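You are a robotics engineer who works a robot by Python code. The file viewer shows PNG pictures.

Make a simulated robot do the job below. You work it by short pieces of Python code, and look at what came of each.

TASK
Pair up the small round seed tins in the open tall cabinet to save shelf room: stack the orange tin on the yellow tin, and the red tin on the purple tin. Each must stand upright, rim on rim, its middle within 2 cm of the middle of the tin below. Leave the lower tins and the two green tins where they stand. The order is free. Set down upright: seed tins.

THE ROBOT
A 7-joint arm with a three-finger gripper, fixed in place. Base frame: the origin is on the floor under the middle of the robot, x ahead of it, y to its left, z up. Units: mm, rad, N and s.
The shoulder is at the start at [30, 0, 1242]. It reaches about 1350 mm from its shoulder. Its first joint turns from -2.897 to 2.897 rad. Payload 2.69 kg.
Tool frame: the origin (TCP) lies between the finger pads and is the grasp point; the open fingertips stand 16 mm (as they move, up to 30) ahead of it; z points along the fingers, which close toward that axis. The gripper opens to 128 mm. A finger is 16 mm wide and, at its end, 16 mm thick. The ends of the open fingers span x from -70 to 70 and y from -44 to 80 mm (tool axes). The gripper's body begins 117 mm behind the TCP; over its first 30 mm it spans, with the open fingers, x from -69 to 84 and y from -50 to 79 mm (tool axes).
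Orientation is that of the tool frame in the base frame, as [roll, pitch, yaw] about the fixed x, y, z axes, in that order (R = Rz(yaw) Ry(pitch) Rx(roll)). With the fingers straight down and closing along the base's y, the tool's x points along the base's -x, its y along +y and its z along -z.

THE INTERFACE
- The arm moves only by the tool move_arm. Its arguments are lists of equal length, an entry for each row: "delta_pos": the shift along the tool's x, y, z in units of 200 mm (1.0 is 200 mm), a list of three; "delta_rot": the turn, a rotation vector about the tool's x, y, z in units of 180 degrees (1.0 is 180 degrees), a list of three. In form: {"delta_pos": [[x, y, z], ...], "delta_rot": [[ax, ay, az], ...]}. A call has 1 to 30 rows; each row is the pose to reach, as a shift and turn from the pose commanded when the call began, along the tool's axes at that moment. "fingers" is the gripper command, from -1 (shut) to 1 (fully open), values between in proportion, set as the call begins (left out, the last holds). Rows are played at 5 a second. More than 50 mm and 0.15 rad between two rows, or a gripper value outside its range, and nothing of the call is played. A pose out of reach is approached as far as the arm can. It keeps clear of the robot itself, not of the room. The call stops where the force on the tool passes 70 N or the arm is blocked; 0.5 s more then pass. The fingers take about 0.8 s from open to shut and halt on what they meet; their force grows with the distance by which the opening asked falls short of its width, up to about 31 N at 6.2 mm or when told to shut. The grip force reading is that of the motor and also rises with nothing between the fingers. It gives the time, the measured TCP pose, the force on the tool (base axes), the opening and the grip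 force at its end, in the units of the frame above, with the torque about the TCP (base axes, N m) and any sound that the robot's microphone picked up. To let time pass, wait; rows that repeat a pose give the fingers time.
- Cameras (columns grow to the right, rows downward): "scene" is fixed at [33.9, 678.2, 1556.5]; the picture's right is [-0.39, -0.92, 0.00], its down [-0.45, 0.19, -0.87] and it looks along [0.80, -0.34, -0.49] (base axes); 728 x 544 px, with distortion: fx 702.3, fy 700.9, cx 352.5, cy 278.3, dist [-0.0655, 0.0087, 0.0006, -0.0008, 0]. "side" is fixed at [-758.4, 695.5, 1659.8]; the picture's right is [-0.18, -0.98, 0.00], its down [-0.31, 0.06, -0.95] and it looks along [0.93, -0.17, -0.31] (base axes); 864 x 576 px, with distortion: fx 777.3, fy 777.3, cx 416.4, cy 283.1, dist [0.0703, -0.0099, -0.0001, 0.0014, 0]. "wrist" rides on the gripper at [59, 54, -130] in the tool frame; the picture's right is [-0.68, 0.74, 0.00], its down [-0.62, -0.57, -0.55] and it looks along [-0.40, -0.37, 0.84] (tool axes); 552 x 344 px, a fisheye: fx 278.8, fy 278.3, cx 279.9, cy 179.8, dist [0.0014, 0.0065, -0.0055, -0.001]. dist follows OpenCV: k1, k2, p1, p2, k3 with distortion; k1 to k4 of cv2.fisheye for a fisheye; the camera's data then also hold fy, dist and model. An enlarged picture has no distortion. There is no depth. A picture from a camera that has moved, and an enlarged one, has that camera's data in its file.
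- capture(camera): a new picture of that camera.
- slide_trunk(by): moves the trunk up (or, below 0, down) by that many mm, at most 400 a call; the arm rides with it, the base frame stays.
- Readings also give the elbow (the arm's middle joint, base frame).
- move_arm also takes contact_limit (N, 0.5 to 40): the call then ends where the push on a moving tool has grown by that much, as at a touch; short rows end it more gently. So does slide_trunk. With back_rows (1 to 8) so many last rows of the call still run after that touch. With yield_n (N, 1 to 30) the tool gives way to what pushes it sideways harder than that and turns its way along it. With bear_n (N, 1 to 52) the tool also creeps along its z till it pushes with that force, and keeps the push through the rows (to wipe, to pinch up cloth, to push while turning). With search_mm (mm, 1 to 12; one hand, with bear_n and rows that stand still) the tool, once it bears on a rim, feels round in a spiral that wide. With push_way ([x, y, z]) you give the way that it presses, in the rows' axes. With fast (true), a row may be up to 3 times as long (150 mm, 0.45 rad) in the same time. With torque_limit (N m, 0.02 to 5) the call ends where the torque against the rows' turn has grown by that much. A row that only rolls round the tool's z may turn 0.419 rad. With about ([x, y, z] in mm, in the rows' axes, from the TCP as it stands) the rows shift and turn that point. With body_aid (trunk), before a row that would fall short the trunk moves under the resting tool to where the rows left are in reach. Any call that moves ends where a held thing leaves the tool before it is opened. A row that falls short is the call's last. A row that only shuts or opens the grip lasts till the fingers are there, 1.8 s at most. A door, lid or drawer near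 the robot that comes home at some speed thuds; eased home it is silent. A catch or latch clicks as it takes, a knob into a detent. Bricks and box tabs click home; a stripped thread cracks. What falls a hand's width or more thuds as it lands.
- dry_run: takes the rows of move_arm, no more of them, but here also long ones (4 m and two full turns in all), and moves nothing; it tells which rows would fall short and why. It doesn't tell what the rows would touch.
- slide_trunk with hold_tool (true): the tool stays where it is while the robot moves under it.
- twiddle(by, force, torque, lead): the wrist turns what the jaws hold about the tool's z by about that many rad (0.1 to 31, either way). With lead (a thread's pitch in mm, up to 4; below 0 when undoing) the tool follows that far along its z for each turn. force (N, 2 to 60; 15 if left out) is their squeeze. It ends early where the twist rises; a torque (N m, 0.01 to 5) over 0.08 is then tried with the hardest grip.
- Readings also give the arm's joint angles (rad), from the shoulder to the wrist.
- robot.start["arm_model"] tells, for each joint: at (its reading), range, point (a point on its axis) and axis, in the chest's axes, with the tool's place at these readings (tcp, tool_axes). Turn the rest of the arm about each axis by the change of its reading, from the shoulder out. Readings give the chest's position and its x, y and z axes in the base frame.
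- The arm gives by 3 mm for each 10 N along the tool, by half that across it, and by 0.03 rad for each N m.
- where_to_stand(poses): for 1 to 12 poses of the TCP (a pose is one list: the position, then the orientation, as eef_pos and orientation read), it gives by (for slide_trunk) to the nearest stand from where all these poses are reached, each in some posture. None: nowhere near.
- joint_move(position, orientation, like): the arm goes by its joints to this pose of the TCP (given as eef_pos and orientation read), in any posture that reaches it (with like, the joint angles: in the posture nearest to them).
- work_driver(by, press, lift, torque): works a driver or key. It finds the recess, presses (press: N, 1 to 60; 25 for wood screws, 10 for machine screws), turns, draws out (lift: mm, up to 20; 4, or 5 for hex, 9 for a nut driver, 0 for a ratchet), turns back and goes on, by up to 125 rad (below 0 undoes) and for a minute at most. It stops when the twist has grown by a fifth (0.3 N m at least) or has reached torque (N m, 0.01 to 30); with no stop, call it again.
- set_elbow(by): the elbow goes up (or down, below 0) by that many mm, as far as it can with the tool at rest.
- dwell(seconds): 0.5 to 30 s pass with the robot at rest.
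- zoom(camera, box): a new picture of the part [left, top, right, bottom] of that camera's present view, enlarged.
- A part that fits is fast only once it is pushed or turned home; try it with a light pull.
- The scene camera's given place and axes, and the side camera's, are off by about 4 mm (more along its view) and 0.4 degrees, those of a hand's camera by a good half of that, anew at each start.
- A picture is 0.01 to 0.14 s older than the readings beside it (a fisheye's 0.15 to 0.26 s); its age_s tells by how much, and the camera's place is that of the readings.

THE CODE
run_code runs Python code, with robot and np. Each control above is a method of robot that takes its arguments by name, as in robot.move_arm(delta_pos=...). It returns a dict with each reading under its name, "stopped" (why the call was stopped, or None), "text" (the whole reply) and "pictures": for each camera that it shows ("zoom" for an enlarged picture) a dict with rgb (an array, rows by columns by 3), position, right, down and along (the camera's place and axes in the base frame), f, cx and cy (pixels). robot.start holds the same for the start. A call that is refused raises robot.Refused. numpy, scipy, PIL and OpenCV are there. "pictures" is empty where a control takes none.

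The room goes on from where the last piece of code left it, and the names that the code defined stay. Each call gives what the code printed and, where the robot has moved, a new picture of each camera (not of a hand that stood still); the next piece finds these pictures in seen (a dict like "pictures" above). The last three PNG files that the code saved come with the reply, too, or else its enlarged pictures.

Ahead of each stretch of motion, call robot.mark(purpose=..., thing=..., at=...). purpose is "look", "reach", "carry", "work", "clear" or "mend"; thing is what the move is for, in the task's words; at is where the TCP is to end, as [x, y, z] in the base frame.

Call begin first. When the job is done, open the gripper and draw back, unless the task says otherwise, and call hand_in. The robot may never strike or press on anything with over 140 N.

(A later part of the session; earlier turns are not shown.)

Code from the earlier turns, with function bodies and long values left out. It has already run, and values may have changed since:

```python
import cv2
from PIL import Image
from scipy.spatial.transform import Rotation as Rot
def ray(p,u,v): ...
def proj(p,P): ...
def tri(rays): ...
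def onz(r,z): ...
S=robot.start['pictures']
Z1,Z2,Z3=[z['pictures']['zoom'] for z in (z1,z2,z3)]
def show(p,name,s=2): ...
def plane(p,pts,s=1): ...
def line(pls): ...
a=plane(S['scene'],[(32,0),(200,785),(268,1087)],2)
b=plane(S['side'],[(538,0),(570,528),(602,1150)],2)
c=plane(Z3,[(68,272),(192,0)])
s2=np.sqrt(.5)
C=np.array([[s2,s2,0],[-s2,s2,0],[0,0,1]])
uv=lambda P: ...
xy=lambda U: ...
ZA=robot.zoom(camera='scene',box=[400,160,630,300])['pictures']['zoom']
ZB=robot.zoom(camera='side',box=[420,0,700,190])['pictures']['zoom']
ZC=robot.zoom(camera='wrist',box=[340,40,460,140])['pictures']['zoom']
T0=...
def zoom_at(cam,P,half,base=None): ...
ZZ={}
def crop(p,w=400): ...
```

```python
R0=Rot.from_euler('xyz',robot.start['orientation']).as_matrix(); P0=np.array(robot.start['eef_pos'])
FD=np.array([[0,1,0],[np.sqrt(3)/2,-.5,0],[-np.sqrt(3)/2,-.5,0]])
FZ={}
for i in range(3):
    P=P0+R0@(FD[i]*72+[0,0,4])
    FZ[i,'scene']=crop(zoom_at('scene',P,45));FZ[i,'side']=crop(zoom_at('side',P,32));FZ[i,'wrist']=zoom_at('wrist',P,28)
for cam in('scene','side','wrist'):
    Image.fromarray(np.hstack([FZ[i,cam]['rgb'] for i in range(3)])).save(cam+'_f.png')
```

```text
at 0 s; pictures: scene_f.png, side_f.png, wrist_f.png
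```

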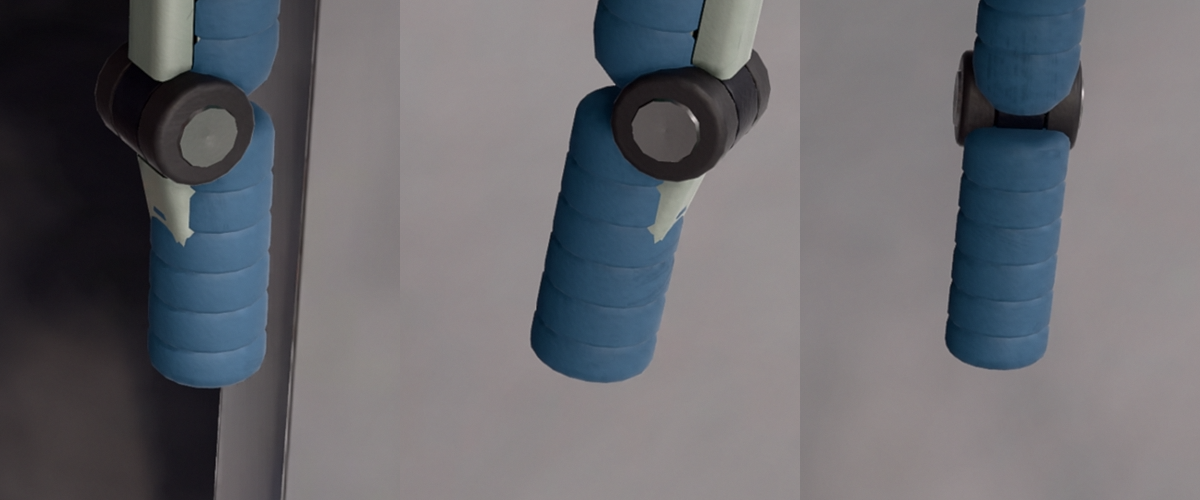

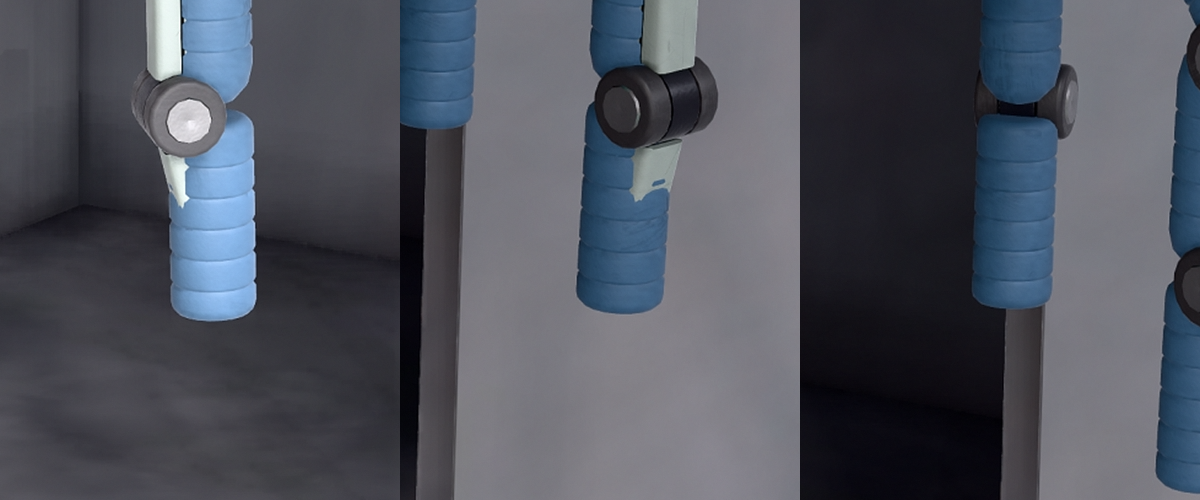

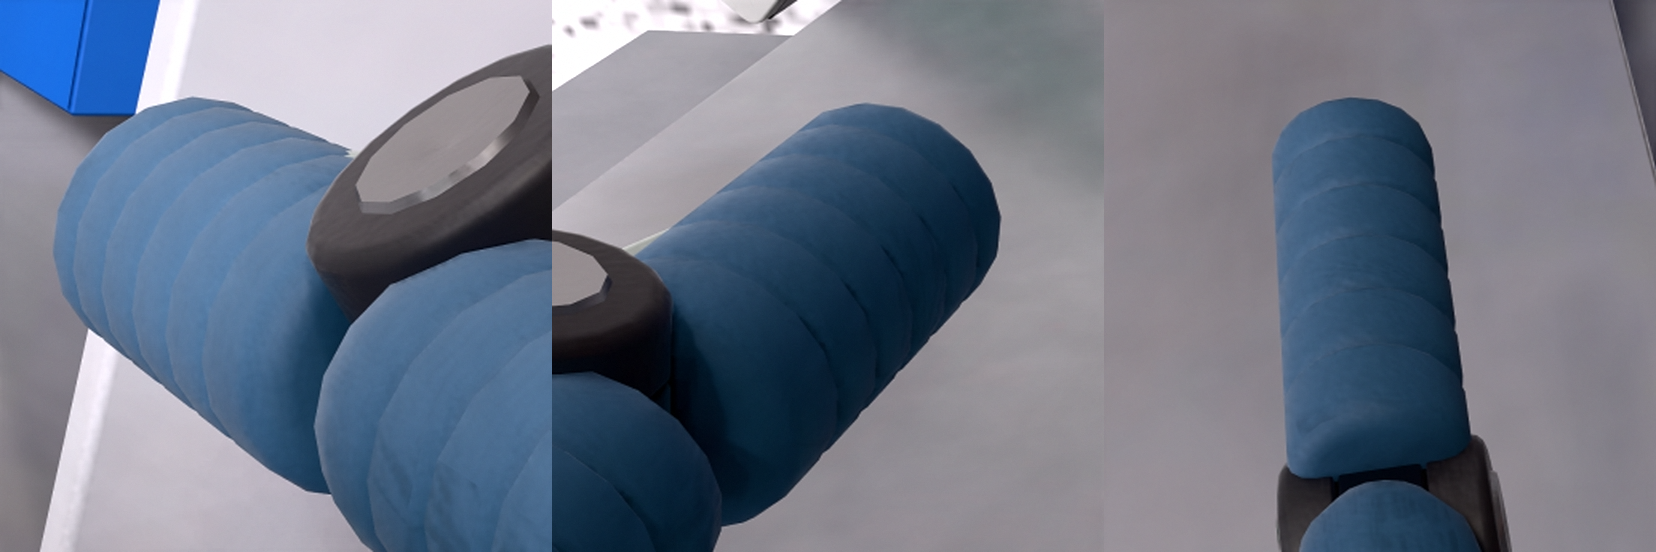

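```python
from scipy.optimize import least_squares
OB=[]  # (cam,pic,obj,kind,u,v,extra)
def add(cam,pic,obj,off,extra=None,**kw):
    for kind,pts in kw.items():
        for u,v in pts: OB.append((cam,{a:b for a,b in pic.items() if a!='rgb'},obj,kind,u-off,v,extra))
c=lambda k,cam:crop(ZZ[k,cam])
add('scene',c('orange','scene'),'orange',0,top=[(80,155),(93,127),(135,105),(188,99),(243,107),(271,130),(271,150),(245,176),(205,190),(160,194),(115,187),(88,173)],bot=[(140,404),(185,408),(232,401)],sil=[(76,190),(91,355),(277,165),(293,335)])
add('scene',c('yellow','scene'),'yellow',400,top=[(486,152),(503,125),(545,105),(596,101),(645,109),(680,131),(694,160),(680,192),(635,212),(590,218),(535,208),(497,187)],bot=[(548,443),(595,447),(640,439)],sil=[(479,200),(481,385),(702,200),(697,390)])
add('scene',c('purple','scene'),'purple',800,top=[(874,143),(890,107),(925,84),(975,73),(1030,75),(1075,92),(1100,122),(1100,155),(1075,185),(1030,205),(980,210),(925,201),(888,177)],bot=[(950,443),(1000,448),(1050,440)],sil=[(869,180),(886,385),(1110,150),(1120,350)])
add('scene',c('red','scene'),'red',1200,top=[(1251,160),(1272,115),(1320,83),(1375,70),(1430,71),(1480,90),(1502,120),(1495,160),(1460,195),(1405,217),(1345,222),(1290,213),(1258,190)],bot=[(1350,477),(1398,480),(1450,466)],sil=[(1246,215),(1290,415),(1515,150),(1553,365)])
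add('side',c('orange','side'),'orange',0,top=[(118,132),(135,113),(170,102),(215,100),(260,107),(293,127),(280,148),(240,159),(195,162),(150,155)],bot=[(165,380),(210,383),(255,379)],sil=[(112,170),(117,345),(302,165),(305,335)])
add('side',c('yellow','side'),'yellow',400,top=[(517,136),(535,115),(570,104),(615,101),(665,106),(700,121),(712,138),(692,157),(650,168),(610,170),(560,164),(530,153)],bot=[(565,408),(610,412),(660,408)],sil=[(512,170),(511,365),(717,170),(714,365)])
add('side',c('purple','side'),'purple',800,top=[(906,130),(925,107),(960,95),(1005,91),(1055,96),(1095,112),(1109,132),(1090,153),(1045,167),(1000,169),(950,163),(918,148)],bot=[(965,412),(1015,416),(1065,410)],sil=[(902,170),(907,365),(1116,170),(1119,360)])
add('side',c('red','side'),'red',1200,top=[(1330,100),(1365,89),(1410,87),(1455,93),(1492,110),(1503,130),(1485,152),(1440,168),(1390,173),(1340,167)],bot=[(1370,421),(1420,422),(1470,413)],sil=[(1511,160),(1523,360)])
add('wrist',ZZ['yellow','wrist'],'yellow',0,top=[(216,365),(228,325),(262,293),(310,275),(360,274),(398,293),(416,330),(407,372),(372,414),(325,437),(275,439),(232,414)],bot=[(150,198),(190,162),(240,145),(280,147)],sil=[(142,280),(195,380),(330,185),(385,258)])
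add('wrist',ZZ['green','wrist'],'green',552,top=[(779,380),(792,340),(830,303),(880,284),(930,281),(968,297),(985,335),(975,378),(940,420),(890,447),(840,450),(795,428)],sil=[(670,315),(745,398)])
add('wrist',ZZ['red','wrist'],'red',1104,top=[(1323,370),(1330,325),(1358,282),(1400,251),(1440,241),(1470,254),(1480,285),(1468,330),(1435,375),(1390,402),(1350,406)],sil=[(1290,245),(1400,238),(1220,402),(1310,409)],bot=[(1188,360),(1195,320)])
E0=(P0,R0,72.0)
add('scene',FZ[0,'scene'],0,0,E0,fsil=[(148,340),(150,270),(266,340),(273,170)],fend=[(206,388)])
add('scene',FZ[1,'scene'],1,400,E0,fsil=[(531,335),(565,170),(654,350),(677,250)],fend=[(590,381)])
add('scene',FZ[2,'scene'],2,800,E0,fsil=[(946,335),(961,170),(1047,340),(1066,170)],fend=[(995,370)])
add('side',FZ[0,'side'],0,0,E0,fsil=[(171,300),(169,215),(256,300),(254,140)],fend=[(214,321)])
add('side',FZ[1,'side'],1,400,E0,fsil=[(576,290),(585,130),(664,292),(668,205)],fend=[(619,314)])
add('side',FZ[2,'side'],2,800,E0,fsil=[(972,290),(977,135),(1052,290),(1057,135)],fend=[(1012,309)])
add('wrist',FZ[0,'wrist'],0,0,E0,fsil=[(90,331),(260,458),(245,108),(340,148)],fend=[(58,212),(82,162),(125,120)])
add('wrist',FZ[1,'wrist'],1,552,E0,fsil=[(800,130),(680,223),(985,275),(800,478)],fend=[(905,107),(945,127),(978,165)])
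add('wrist',FZ[2,'wrist'],2,1104,E0,fsil=[(1273,170),(1286,440),(1434,160),(1469,420)],fend=[(1310,107),(1350,97),(1390,105)])
names=['orange','yellow','purple','red','green']; cams=['scene','side','wrist']
def corr(p,cc):
    q=dict(p); M=np.array([p['right'],p['down'],p['along']]).T
    M2=M@Rot.from_rotvec(cc[3:]).as_matrix()
    q['right'],q['down'],q['along']=M2.T; q['position']=np.array(p['position'])+M@cc[:3]
    return q
def res_circle(r,cen,R,n=np.array([0,0,1.])):
    o,d=r; X=o+d*((cen-o)@n)/(d@n); e=X-cen; rr=np.linalg.norm(e); e/=rr
    t=np.cross(n,e); m=np.cross(t,d); m/=np.linalg.norm(m)
    return (rr-R)*abs(m@e)
def res_sil(r,cen,R,n=np.array([0,0,1.])):
    o,d=r; m=np.cross(n,d); m/=np.linalg.norm(m); return abs(m@(cen-o))-R
def fun(x):
    cc={k:x[6*i:6*i+6] for i,k in enumerate(cams)}
    zt,H,R,Rt,fl=x[18:23]; T={k:x[23+2*i:25+2*i] for i,k in enumerate(names)}
    out=[]
    for cam,p,obj,kind,u,v,ex in OB:
        r=ray(corr(p,cc[cam]),u,v)
        if kind=='top': e=res_circle(r,np.r_[T[obj],zt],Rt)
        elif kind=='bot': e=res_circle(r,np.r_[T[obj],zt-H],Rt)
        elif kind=='sil': e=res_sil(r,np.r_[T[obj],zt],R)
        elif kind=='fsil': e=res_sil(r,ex[0]+ex[1]@(FD[obj]*ex[2]),8,ex[1][:,2])*(1 if cam=='wrist' else .5)
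        elif kind=='fend': e=res_circle(r,ex[0]+ex[1]@(FD[obj]*ex[2]+[0,0,fl-0.7]),7,ex[1][:,2])*(1 if cam=='wrist' else .5)
        out.append(e/0.4)
    for k in cams:
        s=.6 if k=='wrist' else 1
        out+=list(cc[k][:3]/(np.array([3,3,5])*s))+list(cc[k][3:]/(0.005*s))
    out.append((fl-16)/1.5)
    return np.array(out)
x0=np.r_[np.zeros(18),1048,60,24,23,16,np.array([T0[k][:2] for k in names]).ravel()]
sol=least_squares(fun,x0,x_scale=np.r_[[1,1,1,.002,.002,.002]*3,np.ones(15)])
x=sol.x; np.set_printoptions(suppress=True,precision=4,linewidth=150)
sd=np.sqrt(np.diag(np.linalg.inv(sol.jac.T@sol.jac)))
print(np.sqrt(np.mean(sol.fun**2)));print(x[:18].reshape(3,6));print(x[18:23],sd[18:23])
CC={k:x[6*i:6*i+6] for i,k in enumerate(cams)}
T={k:np.r_[x[23+2*i:25+2*i],x[18]] for i,k in enumerate(names)}
for i,k in enumerate(names): print(k,T[k],uv(T[k]),sd[23+2*i:25+2*i])
print([(o[0],o[2],o[3],round(f*.4,1)) for o,f in zip(OB,sol.fun) if abs(f)>1.8])
```

```text
0.9933172754659095
[[-3.0668  0.4656 -0.8049  0.0062  0.0031  0.0006]
 [-1.5392 -0.2348  6.1262 -0.0014 -0.0003  0.0037]
 [ 1.6299  3.0109 -0.421   0.002   0.0002  0.0036]]
[1044.2233   59.8502   23.9664   22.3245   17.0491] [1.5878 0.1941 0.0893 0.0764 1.1622]
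orange [ 890.3056  502.2164 1044.2233] [ 984.6618 -274.4205 1044.2233] [1.6499 0.6774]
yellow [ 718.2094  386.0279 1044.2233] [ 780.8137 -234.8878 1044.2233] [1.1732 0.4972]
purple [ 673.2238  496.9179 1044.2233] [ 827.4152 -124.6671 1044.2233] [1.0512 0.5045]
red [ 652.7185  666.2898 1044.2233] [ 932.6797    9.5964 1044.2233] [0.9999 0.7859]
green [ 766.5045  465.3816 1044.2233] [ 871.0751 -212.926  1044.2233] [1.341  0.5291]
[('scene', 'orange', 'sil', np.float64(0.8)), ('scene', 'red', 'top', np.float64(-1.0)), ('scene', 'red', 'top', np.float64(-0.8)), ('scene', 'red', 'top', np.float64(-1.6)), ('scene', 'red', 'top', np.float64(-1.4)), ('scene', 'red', 'bot', np.float64(1.2)), ('side', 'red', 'top', np.float64(-1.1)), ('side', 'red', 'top', np.float64(0.9)), ('side', 'red', 'bot', np.float64(-0.7)), ('wrist', 'yellow', 'top', np.float64(-0.8)), ('wrist', 'yellow', 'top', np.float64(-1.0)), ('wrist', 'yellow', 'bot', np.float64(1.0)), ('wrist', 'green', 'top', np.float64(0.8)), ('wrist', 'green', 'top', np.float64(1.0)), ('wrist', 'green', 'top', np.float64(0.8)), ('wrist', 'green', 'top', np.float64(0.8)), ('wrist', 'green', 'top', np.float64(-1.0)), ('wrist', 'green', 'sil', np.float64(0.9)), ('wrist', 'red', 'top', np.float64(0.8)), ('wrist', 'red', 'top', np.float64(1.1)), ('wrist', 0, 'fsil', np.float64(-0.7))]
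at 0 s; pictures: none, as the robot has not moved
```

```python
def draw_tin(p,top,R=24,Rt=22.4,H=60,col=(0,255,255),img=None,ax=np.array([0,0,1.])):
    img=p['rgb'].copy() if img is None else img
    a=np.linspace(0,2*np.pi,73); e1=np.cross(ax,[0,1,0]);e1/=np.linalg.norm(e1);e2=np.cross(ax,e1)
    cir=np.outer(np.cos(a),e1)+np.outer(np.sin(a),e2)
    for dz,r in((0,Rt),(-H,Rt)):
        q=proj(p,top+cir*r+ax*dz)
        cv2.polylines(img,[np.round(q*16).astype(np.int32)],True,col,1,cv2.LINE_AA,4)
    return img
for cam in('scene','side'):
    Image.fromarray(np.hstack([draw_tin(corr(crop(ZZ[k,cam]),CC[cam]),T[k]) for k in ('orange','yellow','purple','red')])).save(cam+'_t.png')
Image.fromarray(np.hstack([draw_tin(corr(ZZ[k,'wrist'],CC['wrist']),T[k]) for k in ('yellow','green','red')])).save('wrist_t.png')
print(sol.status,sol.nfev,sol.cost)
```

```text
2 7 132.70835370989784
at 0 s; pictures: scene_t.png, side_t.png, wrist_t.png
```

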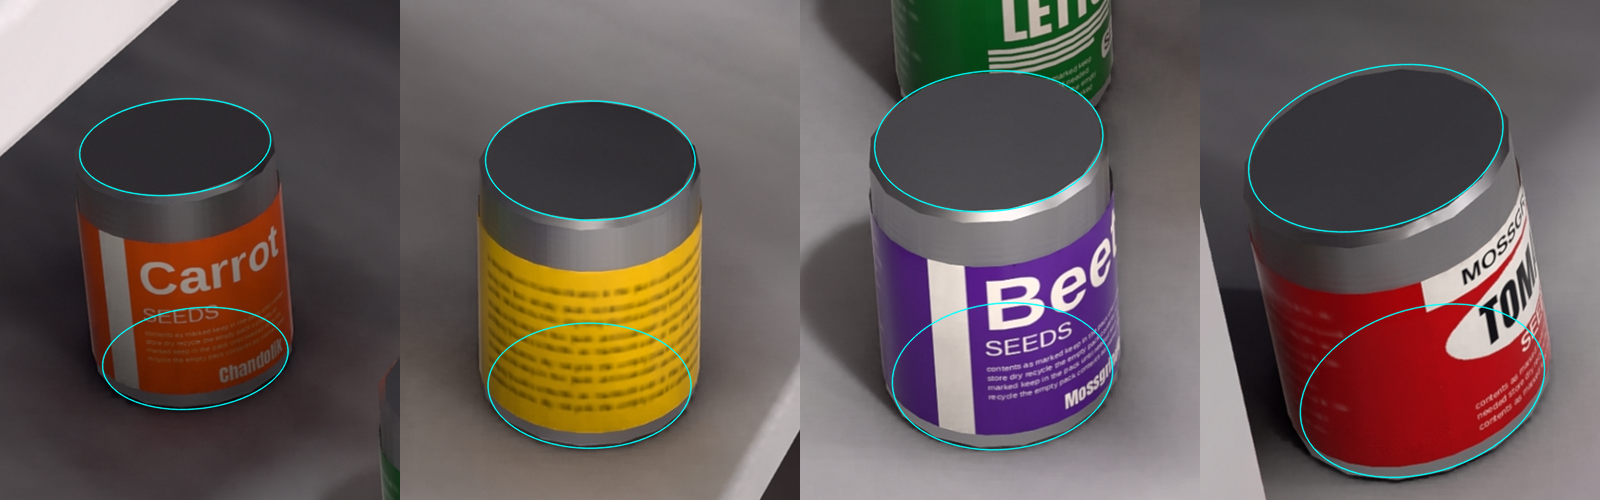

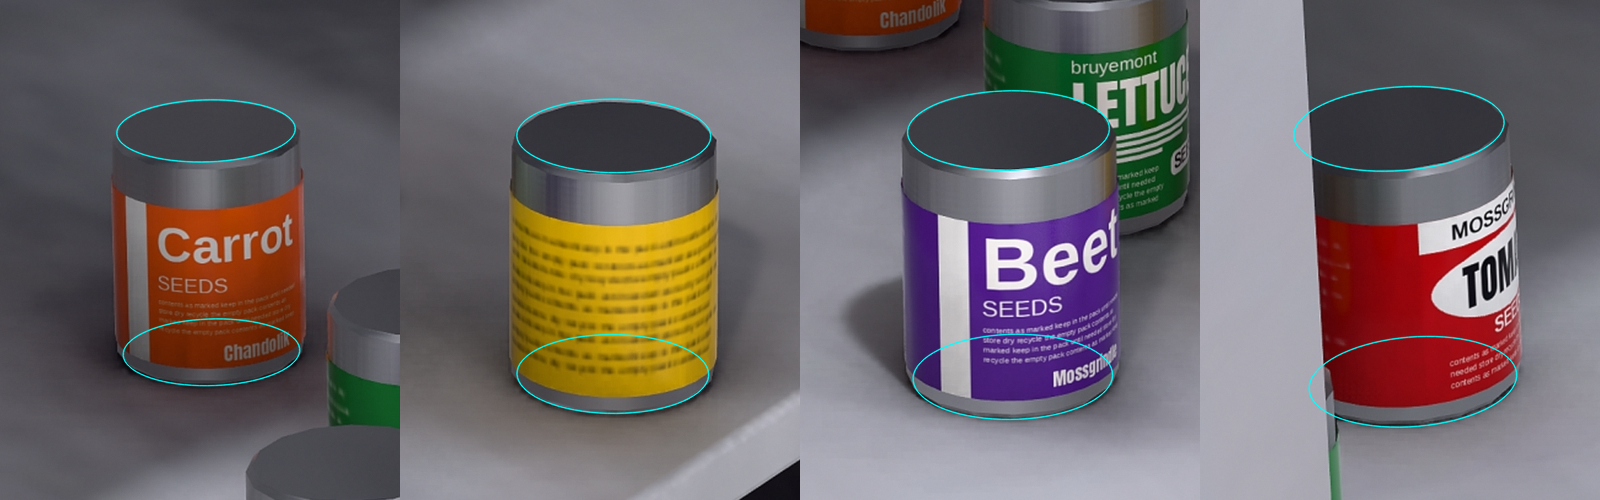

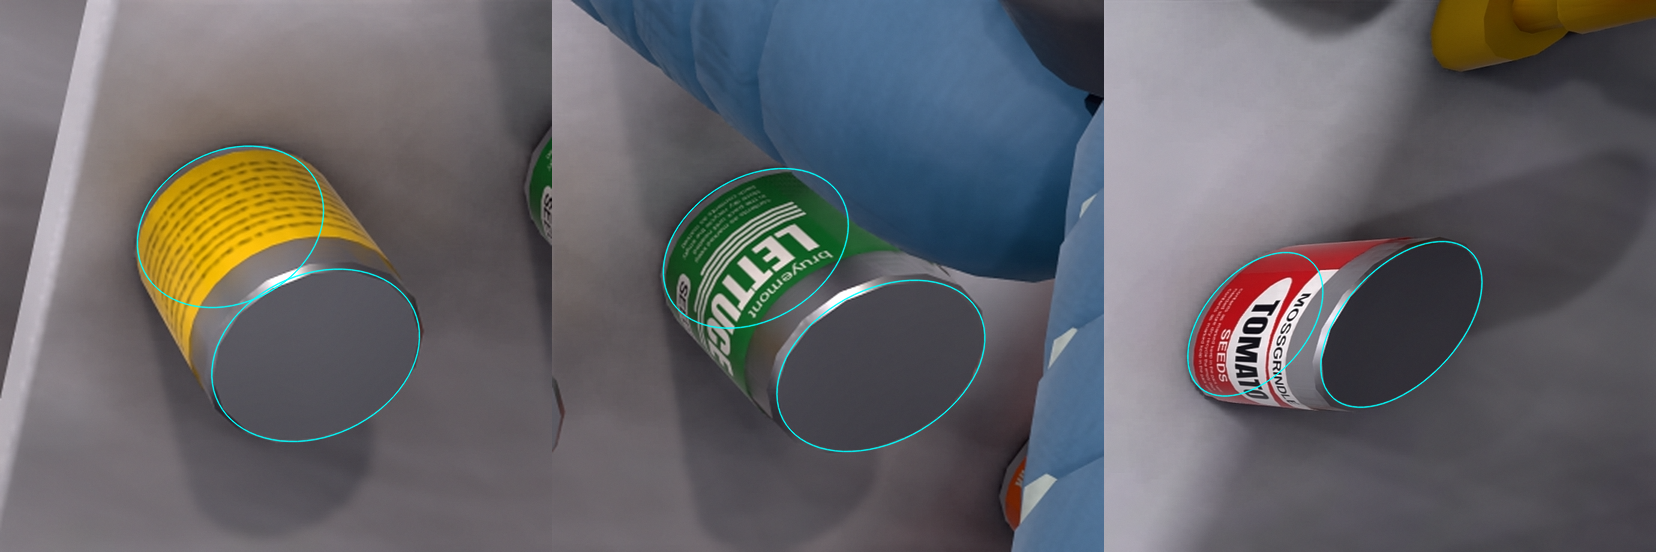

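```python
Sc={k:corr(S[k],CC[k]) for k in S}
def L(pls):
    x,d,r=line(pls); return uv(x).round(1),uv(d).round(3),r
a=plane(Sc['scene'],[(588,1087),(700,865),(832,660)],2)
b=plane(corr(Z2,CC['side']),[(347,575),(863,238)])
c=plane(Sc['wrist'],[(1148,0),(1130,180),(1100,350),(1037,640)],3)
print('shelf',L([a,b]),L([a,b,c]))
a=plane(Sc['scene'],[(201,785),(540,486),(860,207)],2)
b=plane(Sc['side'],[(570,529),(860,432),(975,391)],2)
print('up bot',L([a,b]))
a=plane(Sc['scene'],[(892,0),(857,640),(828,1087)],2)
b=plane(Sc['side'],[(998,10),(978,690),(966,1150)],2)
print('hinge',L([a,b]))
AM=robot.start['arm_model']
def fk(q,chest=np.array([0,0,1242.])):
    Rm=np.eye(3);t=np.zeros(3);pts=[];axs=[]
    for i in range(7):
        p=np.array(AM['point'][i]);ax=np.array(AM['axis'][i]);ax=ax/np.linalg.norm(ax)
        pts.append(Rm@p+t+chest);axs.append(Rm@ax)
        Ri=Rot.from_rotvec(ax*(q[i]-AM['at'][i])).as_matrix()
        t=Rm@(p-Ri@p)+t;Rm=Rm@Ri
    return Rm@np.array(AM['tcp'])+t+chest,Rm@np.array(AM['tool_axes']).T,np.array(pts),np.array(axs)
def ik(P,Rt,q,chest=np.array([0,0,1242.])):
    q=np.array(q,float)
    for it in range(60):
        p,Rm,pts,axs=fk(q,chest)
        e=np.r_[(P-p)/1000,Rot.from_matrix(Rt@Rm.T).as_rotvec()*.3]
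        J=np.vstack([np.cross(axs,(p-pts)/1000).T,axs.T*.3])
        q+=J.T@np.linalg.solve(J@J.T+1e-3*np.eye(6),e)
        if np.linalg.norm(e)<3e-4:break
    return q
def ori(th,psi):
    th=np.radians(th)
    z=np.array([np.sin(th)*np.cos(psi),np.sin(th)*np.sin(psi),-np.cos(th)])
    y=np.array([np.cos(th)*np.cos(psi),np.cos(th)*np.sin(psi),np.sin(th)])
    return np.array([np.cross(y,z),y,z]).T
az=lambda P:np.arctan2(P[1],P[0]-30)
def grasp(top,th=58,depth=17):
    Rg=ori(th,az(top)); return np.array(top)-[0,0,depth]-Rg@np.array([0,-18.3,13]),Rg
rpy=lambda Rm:list(Rot.from_matrix(Rm).as_euler('xyz'))
for k,dz in(('red',0),('purple',60),('orange',0),('yellow',60)):
    P,Rg=grasp(T[k]+[0,0,dz])
    q=np.array(AM['at'])
    for s in np.linspace(0,1,20):
        Ps=P0+(P-P0)*s
        Rs=ori(58*s,az(Ps))@Rot.from_rotvec([0,0,-(np.pi/2-az(P0))*(1-s)]).as_matrix()
        q=ik(Ps,Rs,q)
    p,Rm,pts,axs=fk(q)
    print(k,P.round(1),np.degrees(az(P)).round(1),q.round(2),'wrist',uv(pts[5]).round(),'elbow',uv(pts[3]).round(),'slope',np.degrees(np.arcsin(axs[4][2])).round())
    d=robot.dry_run(delta_pos=[list(R0.T@(P-P0)/200)],delta_rot=[list(Rot.from_matrix(R0.T@Rg).as_rotvec()/np.pi)])
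    print(d['text'])
print(ori(0,az(P0))@Rot.from_rotvec([0,0,-(np.pi/2-az(P0))]).as_matrix())
```

```text
shelf (array([ 745.9, -105.7,  980.4]), array([-0.019,  1.   ,  0.015]), array([-0.,  0.])) (array([ 742.6, -106.1,  983.4]), array([-0.001,  1.   , -0.002]), array([ 1.9,  0.2, -1.8]))
up bot (array([ 741.6, -109.7, 1323. ]), array([-0.014,  1.   ,  0.011]), array([-0.,  0.]))
hinge (array([ 719. , -355.5,  996.7]), array([ 0.007, -0.014,  1.   ]), array([0., 0.]))
red [ 651.8  665.3 1049.6] 46.9 [-0.82  0.22  0.94  1.33  0.   -0.37  1.57] wrist [ 694.    2. 1198.] elbow [ 353.  -10. 1578.] slope -53.0
every row is in reach
purple [ 672.2  496.1 1109.6] 37.7 [-0.66 -0.05  0.99  1.56  0.   -0.38  1.57] wrist [ 591.  -94. 1258.] elbow [ 257.  -52. 1642.] slope -54.0
every row is in reach
orange [ 889.2  501.5 1049.6] 30.3 [-0.53  0.39  0.85  1.16  0.   -0.27  1.57] wrist [ 754. -214. 1198.] elbow [ 389. -118. 1543.] slope -48.0
every row is in reach
yellow [ 717.1  385.4 1109.6] 29.3 [-0.51 -0.09  1.01  1.61  0.   -0.4   1.57] wrist [ 551. -170. 1258.] elbow [ 234.  -81. 1648.] slope -55.0
would fall short: row 1 (row 1: joint 3, 5 at its end (1 is at the shoulder); short by 8.0 mm and 0.035 rad; another posture of the arm reaches the last pose; with body_aid the robot looks for a place from which the rows are in reach)
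[[-1.  0.  0.]
 [ 0.  1.  0.]
 [ 0.  0. -1.]]
at 0 s; pictures: scene, wrist, side
```

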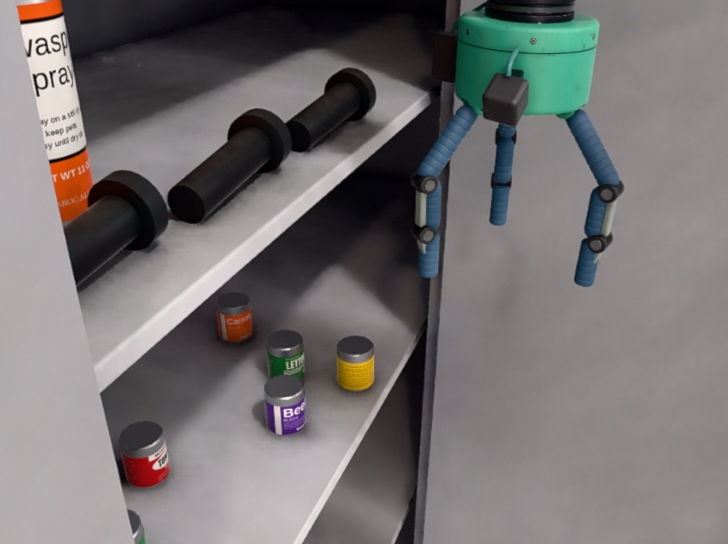

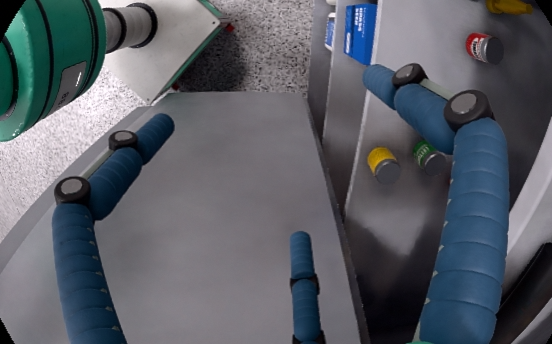

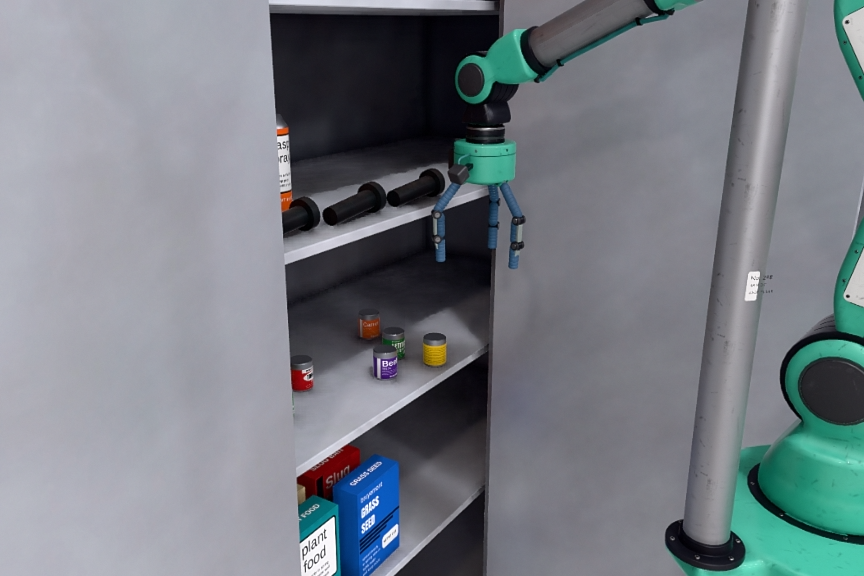

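```python
def cyl(p0,p1,r,n=16,step=10):
    p0=np.array(p0,float);p1=np.array(p1,float);d=p1-p0;Ln=np.linalg.norm(d);d/=Ln
    e1=np.cross(d,[.3,.5,.81]);e1/=np.linalg.norm(e1);e2=np.cross(d,e1)
    a=np.linspace(0,2*np.pi,n,endpoint=False);ring=r*(np.outer(np.cos(a),e1)+np.outer(np.sin(a),e2))
    return np.vstack([p0+d*s+ring for s in np.linspace(0,Ln,max(2,int(Ln/step)+1))])
def hand_pts(w):
    r=w/2+8; tip=30-66*(1-np.sqrt(1-((r-31.5)/66)**2))
    F=[]
    for d in FD:
        F+=[cyl(d*r+[0,0,tip],d*r+[0,0,tip-38],8,8,5),cyl(d*(r+4)+[0,0,tip-38],d*(r+4)+[0,0,tip-88],12,8,5),cyl(d*(r+4)+[0,0,tip-82],d*37+[0,0,-118],10,8)]
    B=[cyl([0,0,-117],[0,0,-182],50,32),cyl([0,0,-182],[0,0,-250],36)]
    cam=[cyl([62,57,-120],[66,61,-165],22),cyl([-45,40,-125],[-45,40,-170],25)]
    return {'fingers':np.vstack(F),'body':np.vstack(B),'cam':np.vstack(cam)}
def arm_pts(q,chest=np.array([0,0,1242.])):
    p,Rm,pts,axs=fk(q,chest); w=pts[5]; f=axs[4]; s=axs[5]; n=np.cross(f,s)
    fork=np.array([w-f*a+s*b+n*c for a in range(0,101,10) for b in(-52,0,52) for c in(-41,41)])
    return {'wrist':np.vstack([cyl(w-s*55,w+s*55,42,32),fork]),'forearm':np.vstack([cyl(w-f*100,w-f*300,38),cyl(w-f*300,pts[3],55)])}
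def dbox(U,lo,hi):
    d=np.maximum(np.array(lo)-U,U-np.array(hi)); return np.linalg.norm(np.maximum(d,0),axis=1)+np.minimum(d.max(1),0)
def dcyl(U,c,R,z0,z1):
    d=np.c_[np.linalg.norm(U[:,:2]-c[:2],axis=1)-R,np.maximum(z0-U[:,2],U[:,2]-z1)]
    return np.linalg.norm(np.maximum(d,0),axis=1)+np.minimum(d.max(1),0)
BOX={'upshelf':([740,-400,1322],[1300,900,1343]),'shelf':([740,-400,966],[1300,900,985]),'rdoor':([0,-400,0],[1300,-352,2200]),'ldoor':([707,260,0],[740,900,2200])}
T['green2']=onz(ray(corr(Z3,CC['wrist']),307,237),1044.2)
def clear(path,w,skip=(),chest=np.array([0,0,1242.])):
    best={}
    for P,Rm,q in path:
        G={k:v@Rm.T+P for k,v in hand_pts(w).items()};G.update(arm_pts(q,chest))
        for g,X in G.items():
            U=X@C.T
            ds={k:dbox(U,*b).min() for k,b in BOX.items()}
            ds.update({k:dcyl(U,uv(t),24,t[2]-60,t[2]).min() for k,t in T.items() if k not in skip})
            for k,d in ds.items():
                if k not in best or d<best[k][0]: best[k]=(round(float(d)),g)
    return {k:v for k,v in best.items() if v[0]<90}
Pg,Rg=grasp(T['red'])
h=np.array([np.cos(az(Pg)),np.sin(az(Pg)),0])
Ppre=Pg-h*160+[0,0,70]
qpre=ik(Ppre,Rg,[-0.82,0.0,0.85,1.65,0,-0.45,1.57])
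print(Ppre,qpre)
q0=np.array(robot.start['joint angles'])
path=[(*fk(q)[:2],q) for q in np.linspace(q0,qpre,25)]
print(clear(path,128)); print([uv(p[0]).round() for p in path[::4]])
print(clear([(Pg,Rg,ik(Pg,Rg,qpre))],92))
```

```text
[ 542.5619  548.4256 1119.6315] [-0.8191 -0.0858  0.8889  1.7808 -0.0001 -0.4546  1.571 ]
{'upshelf': (14, 'cam'), 'shelf': (89, 'fingers'), 'purple': (69, 'fingers')}
[array([ 584.,  -81., 1299.]), array([ 635.,  -72., 1248.]), array([ 680.,  -61., 1205.]), array([ 717.,  -46., 1171.]), array([ 746.,  -31., 1146.]), array([ 764.,  -13., 1129.]), array([ 771.,    4., 1120.])]
{'upshelf': (67, 'wrist'), 'shelf': (21, 'fingers'), 'purple': (56, 'fingers'), 'red': (15, 'fingers'), 'green2': (31, 'fingers')}
at 0 s; pictures: none, as the robot has not moved
```

```python
for back,up in((200,50),(220,60),(240,60),(220,40)):
    Ppre=Pg-h*back+[0,0,up]
    qpre=ik(Ppre,Rg,[-0.82,-0.1,0.85,1.75,0,-0.45,1.57])
    path=[(*fk(q)[:2],q) for q in np.linspace(q0,qpre,25)]
    print(back,up,uv(Ppre).round(),qpre.round(2),clear(path,128))
```

```text
200 50 [ 731.    3. 1100.] [-0.82 -0.13  0.92  1.85 -0.   -0.52  1.57] {'upshelf': (31, 'cam'), 'shelf': (71, 'fingers'), 'purple': (88, 'fingers')}
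220 60 [ 711.    2. 1110.] [-0.82 -0.17  0.92  1.9  -0.   -0.52  1.57] {'upshelf': (40, 'cam'), 'shelf': (87, 'fingers')}
240 60 [ 691.    1. 1110.] [-0.82 -0.21  0.93  1.94 -0.   -0.53  1.57] {'upshelf': (47, 'fingers')}
220 40 [ 711.    2. 1090.] [-0.82 -0.15  0.94  1.89 -0.   -0.56  1.57] {'upshelf': (37, 'cam'), 'shelf': (69, 'fingers')}
at 0 s; pictures: none, as the robot has not moved
```

```python
Ppre=Pg-h*220+[0,0,60]
qpre=ik(Ppre,Rg,[-0.82,-0.1,0.85,1.75,0,-0.45,1.57])
robot.mark(purpose='reach',thing='red tin',at=[float(v) for v in Pg])
r=robot.joint_move(position=[float(v) for v in Ppre],orientation=[float(v) for v in rpy(Rg)],like=[float(v) for v in qpre])
print(r['text']); print(Ppre,rpy(Rg))
CMD=[Ppre.copy(),Rg.copy()]
```

```text
clock: 3.5
eef_pos: [502.4, 505.2, 1108.6]
orientation: [2.132, 0.001, 2.391]
force: [0.4, 0.1, 0.4]
moment: [0.03, -0.02, 0.04]
gripper_width: 127.9
finger_force: 0.1
joint angles: [-0.819, -0.178, 0.925, 1.897, 0.0, -0.515, 1.569]
elbow: [149.0, 127.4, 1683.3]
trunk travel left (down, up): [-189.0, 161.0]
chest position: [-0.9, 0.9, 1240.8]
chest axes: [[1.0, 0.0002, -0.0001], [-0.0002, 1.0, -0.0002], [0.0001, 0.0002, 1.0]]
[ 501.593   504.5901 1109.6315] [np.float64(2.129301687433082), np.float64(2.220446049250313e-16), np.float64(2.389983812719901)]
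at 3 s; pictures: scene, wrist, side
```

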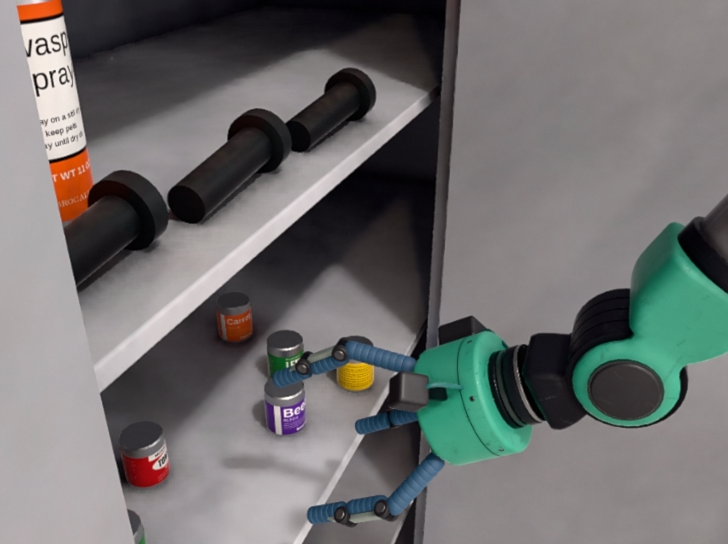

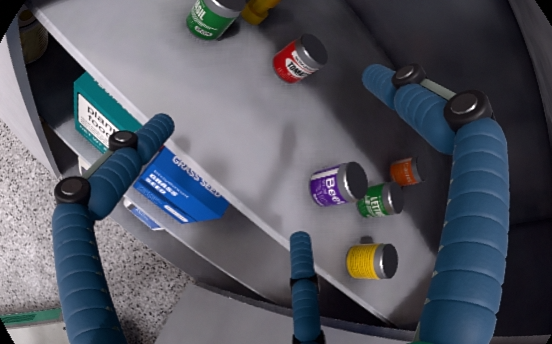

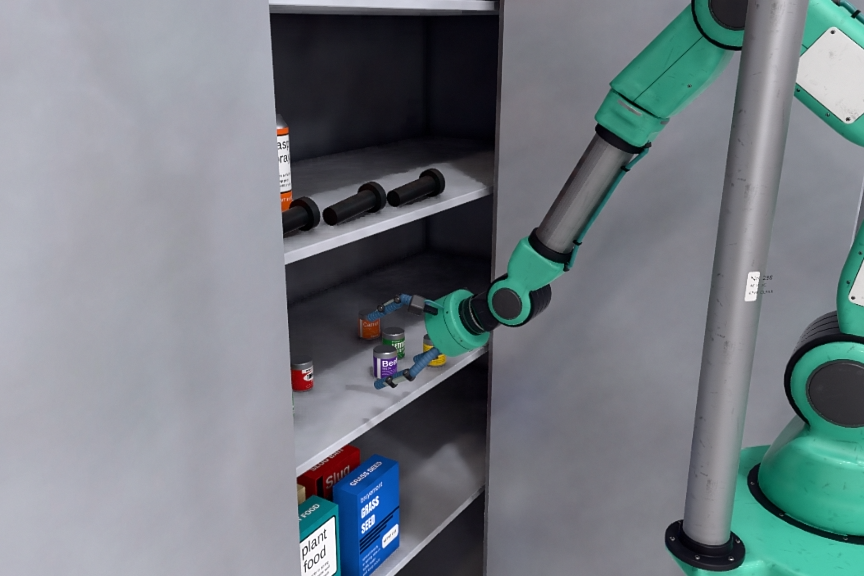

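```python
S1=dict(seen); r1=r
W1={k:zoom_at('wrist',T[k]-[0,0,30],hh,S1) for k,hh in(('red',36),('purple',38),('yellow',34),('orange',28),('green',32),('green2',38))}
Image.fromarray(np.hstack([draw_tin(corr(W1[k],CC['wrist']),T[k]) for k in ('red','purple','yellow')])).save('w1.png')
Image.fromarray(np.hstack([draw_tin(corr(W1[k],CC['wrist']),T[k]) for k in ('orange','green','green2')])).save('w2.png')
W1w=robot.zoom(camera='wrist',box=[160,0,380,130])['pictures']['zoom']; show(W1w,'w3.png')
```

```text
at 3 s; pictures: w1.png, w2.png, w3.png
```

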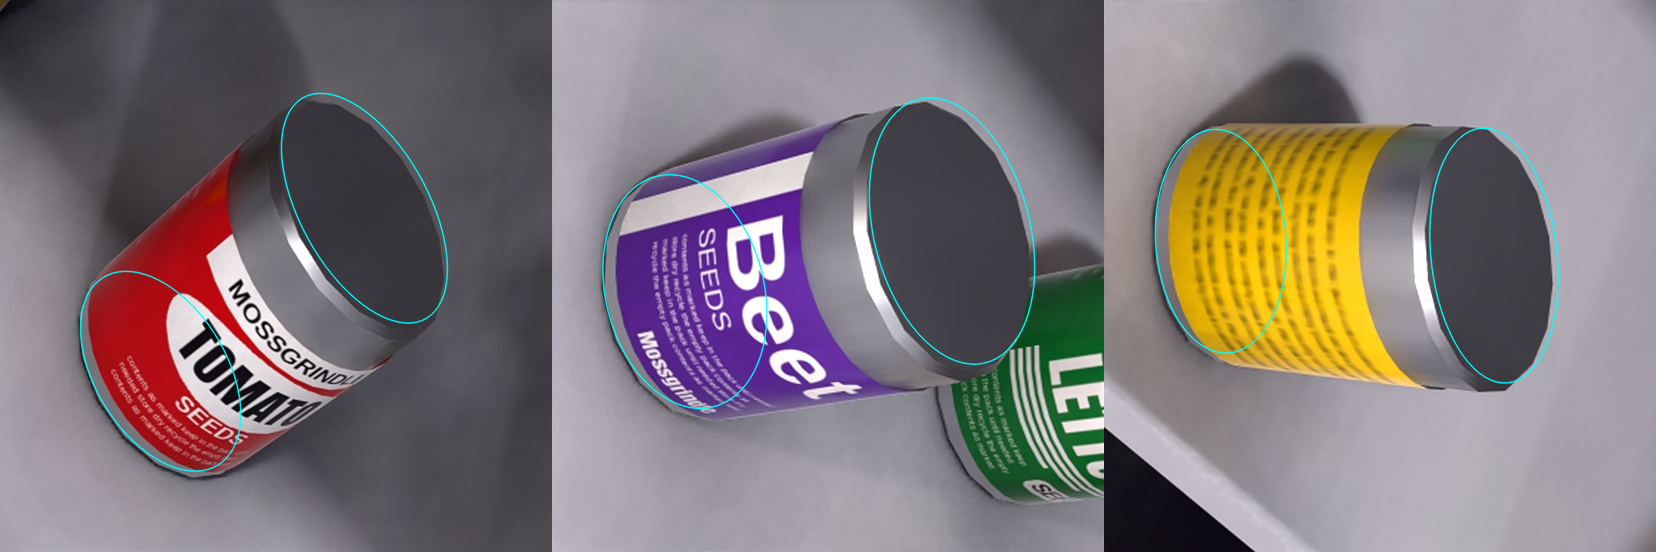

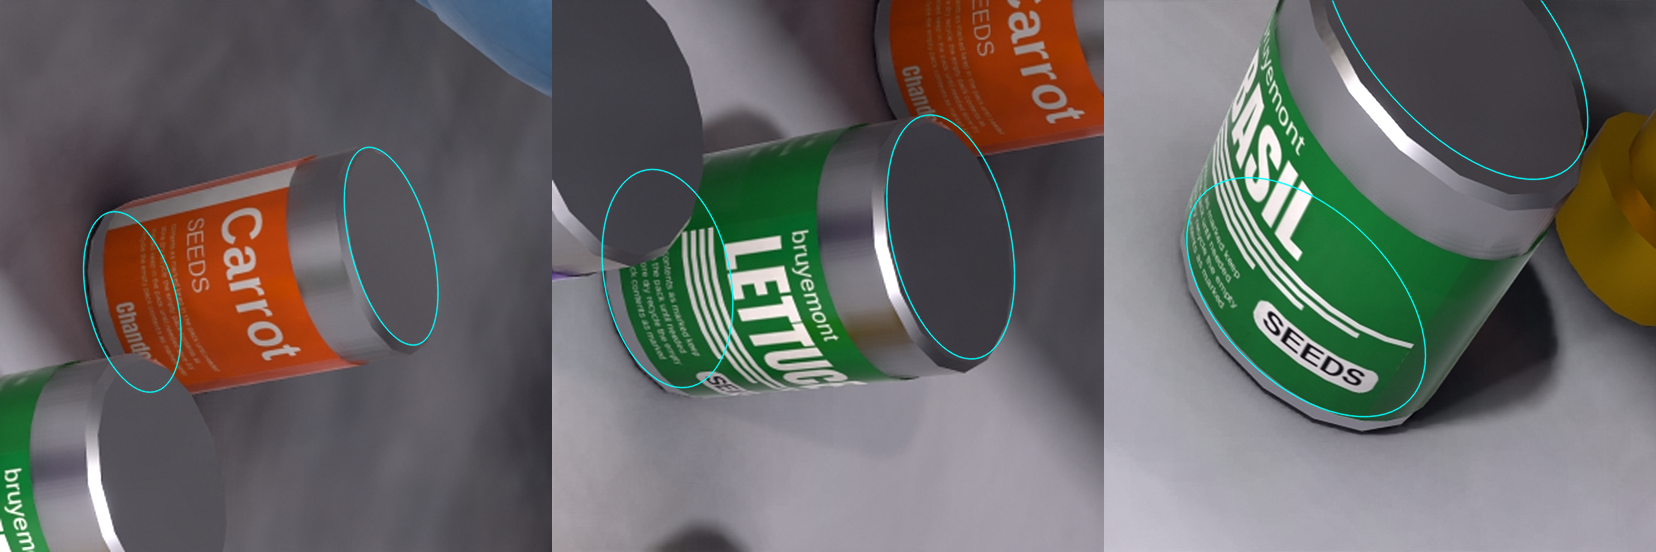

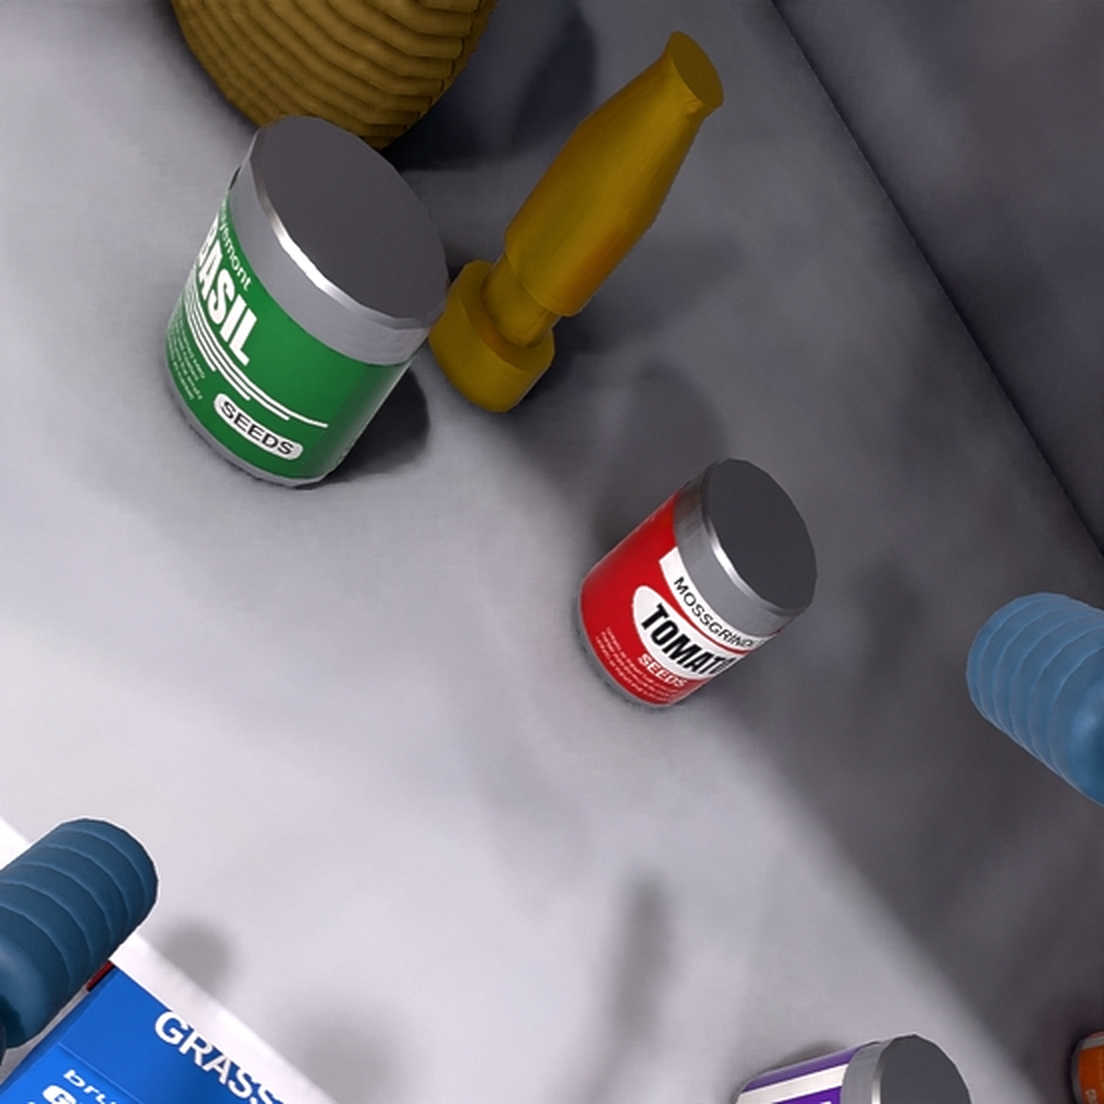

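```python
Wc=corr(W1w,CC['wrist'])
nz,e=tri([ray(Wc,696/2,70/2),ray(corr(Z3,CC['wrist']),408,262)]); print('nozzle top',uv(nz),e)
BOX['nozzle']=(list(uv(nz)[:2]-18)+[984],list(uv(nz)[:2]+18)+[nz[2]])
from scipy.spatial.transform import Slerp
def bez(pts,n,ease=True):
    pts=np.array(pts,float); t=np.linspace(0,1,400); from math import comb
    k=len(pts)-1; B=sum(comb(k,i)*np.outer(t**i*(1-t)**(k-i),pts[i]) for i in range(k+1))
    s=np.r_[0,np.cumsum(np.linalg.norm(np.diff(B,axis=0),axis=1))]
    tau=np.arange(1,n+1)/n; f=(1-np.cos(np.pi*tau))/2 if ease else tau
    return np.array([np.interp(f*s[-1],s,B[:,j]) for j in range(3)]).T,f
def poses(pts,R1,n,ease=True):
    Ps,f=bez([CMD[0]]+list(pts),n,ease)
    sl=Slerp([0,1],Rot.from_matrix([CMD[1],R1]))
    return [(p,sl(min(1,ff)).as_matrix()) for p,ff in zip(Ps,f)]
def rows(ps):
    return dict(delta_pos=[[float(v) for v in CMD[1].T@(p-CMD[0])/200] for p,Rm in ps],delta_rot=[[float(v) for v in Rot.from_matrix(CMD[1].T@Rm).as_rotvec()/np.pi] for p,Rm in ps])
def check(ps,w,skip=()):
    q=np.array(r['joint angles']);path=[]
    for p,Rm in ps:
        q=ik(p,Rm,q);path.append((p,Rm,q))
    return clear(path,w,skip),q.round(2)
def go(ps,w=None,**kw):
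    global r
    if w is not None: kw['fingers']=w/64-1
    r=robot.move_arm(**rows(ps),**kw)
    CMD[0],CMD[1]=ps[-1][0].copy(),ps[-1][1].copy()
    print(r['text']);print('cmd',CMD[0].round(1),np.round(rpy(CMD[1]),3))
    return r
Pg,Rg=grasp(T['red']+[0,0,-0.3])
ps=poses([Pg-Rg[:,2]*90,Pg],Rg,10)
cl=check(ps,86);print(cl,check(ps[:4],128))
if min(v[0] for v in cl[0].values())>=9:
    robot.mark(purpose='reach',thing='red tin',at=[float(v) for v in Pg])
    go(ps,86)
```

```text
nozzle top [ 961.5262   98.9445 1082.0315] [0.4, 0.4]
({'upshelf': (67, 'wrist'), 'shelf': (22, 'fingers'), 'nozzle': (19, 'fingers'), 'purple': (51, 'fingers'), 'red': (12, 'fingers'), 'green2': (33, 'fingers')}, array([-0.82,  0.28,  0.84,  1.41, -0.  , -0.4 ,  1.57])) ({'upshelf': (81, 'cam'), 'shelf': (69, 'fingers'), 'purple': (50, 'fingers'), 'green2': (84, 'fingers')}, array([-0.82, -0.03,  0.9 ,  1.73, -0.  , -0.47,  1.57]))
clock: 5.8
eef_pos: [653.0, 666.3, 1048.1]
orientation: [2.131, 0.001, 2.392]
force: [-0.2, 0.5, 0.3]
moment: [0.0, -0.03, 0.0]
gripper_width: 85.8
finger_force: 0.1
joint angles: [-0.819, 0.278, 0.84, 1.41, -0.007, -0.398, 1.576]
elbow: [263.4, 251.5, 1586.4]
joints allow a turn about the tool's z of: [1.396, -4.538]
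trunk travel left (down, up): [-189.0, 161.0]
chest position: [-0.9, 0.9, 1240.8]
chest axes: [[1.0, 0.0002, -0.0001], [-0.0002, 1.0, -0.0002], [0.0001, 0.0002, 1.0]]
cmd [ 651.8  665.3 1049.3] [2.129 0.    2.39 ]
at 6 s; pictures: scene, wrist, side
```

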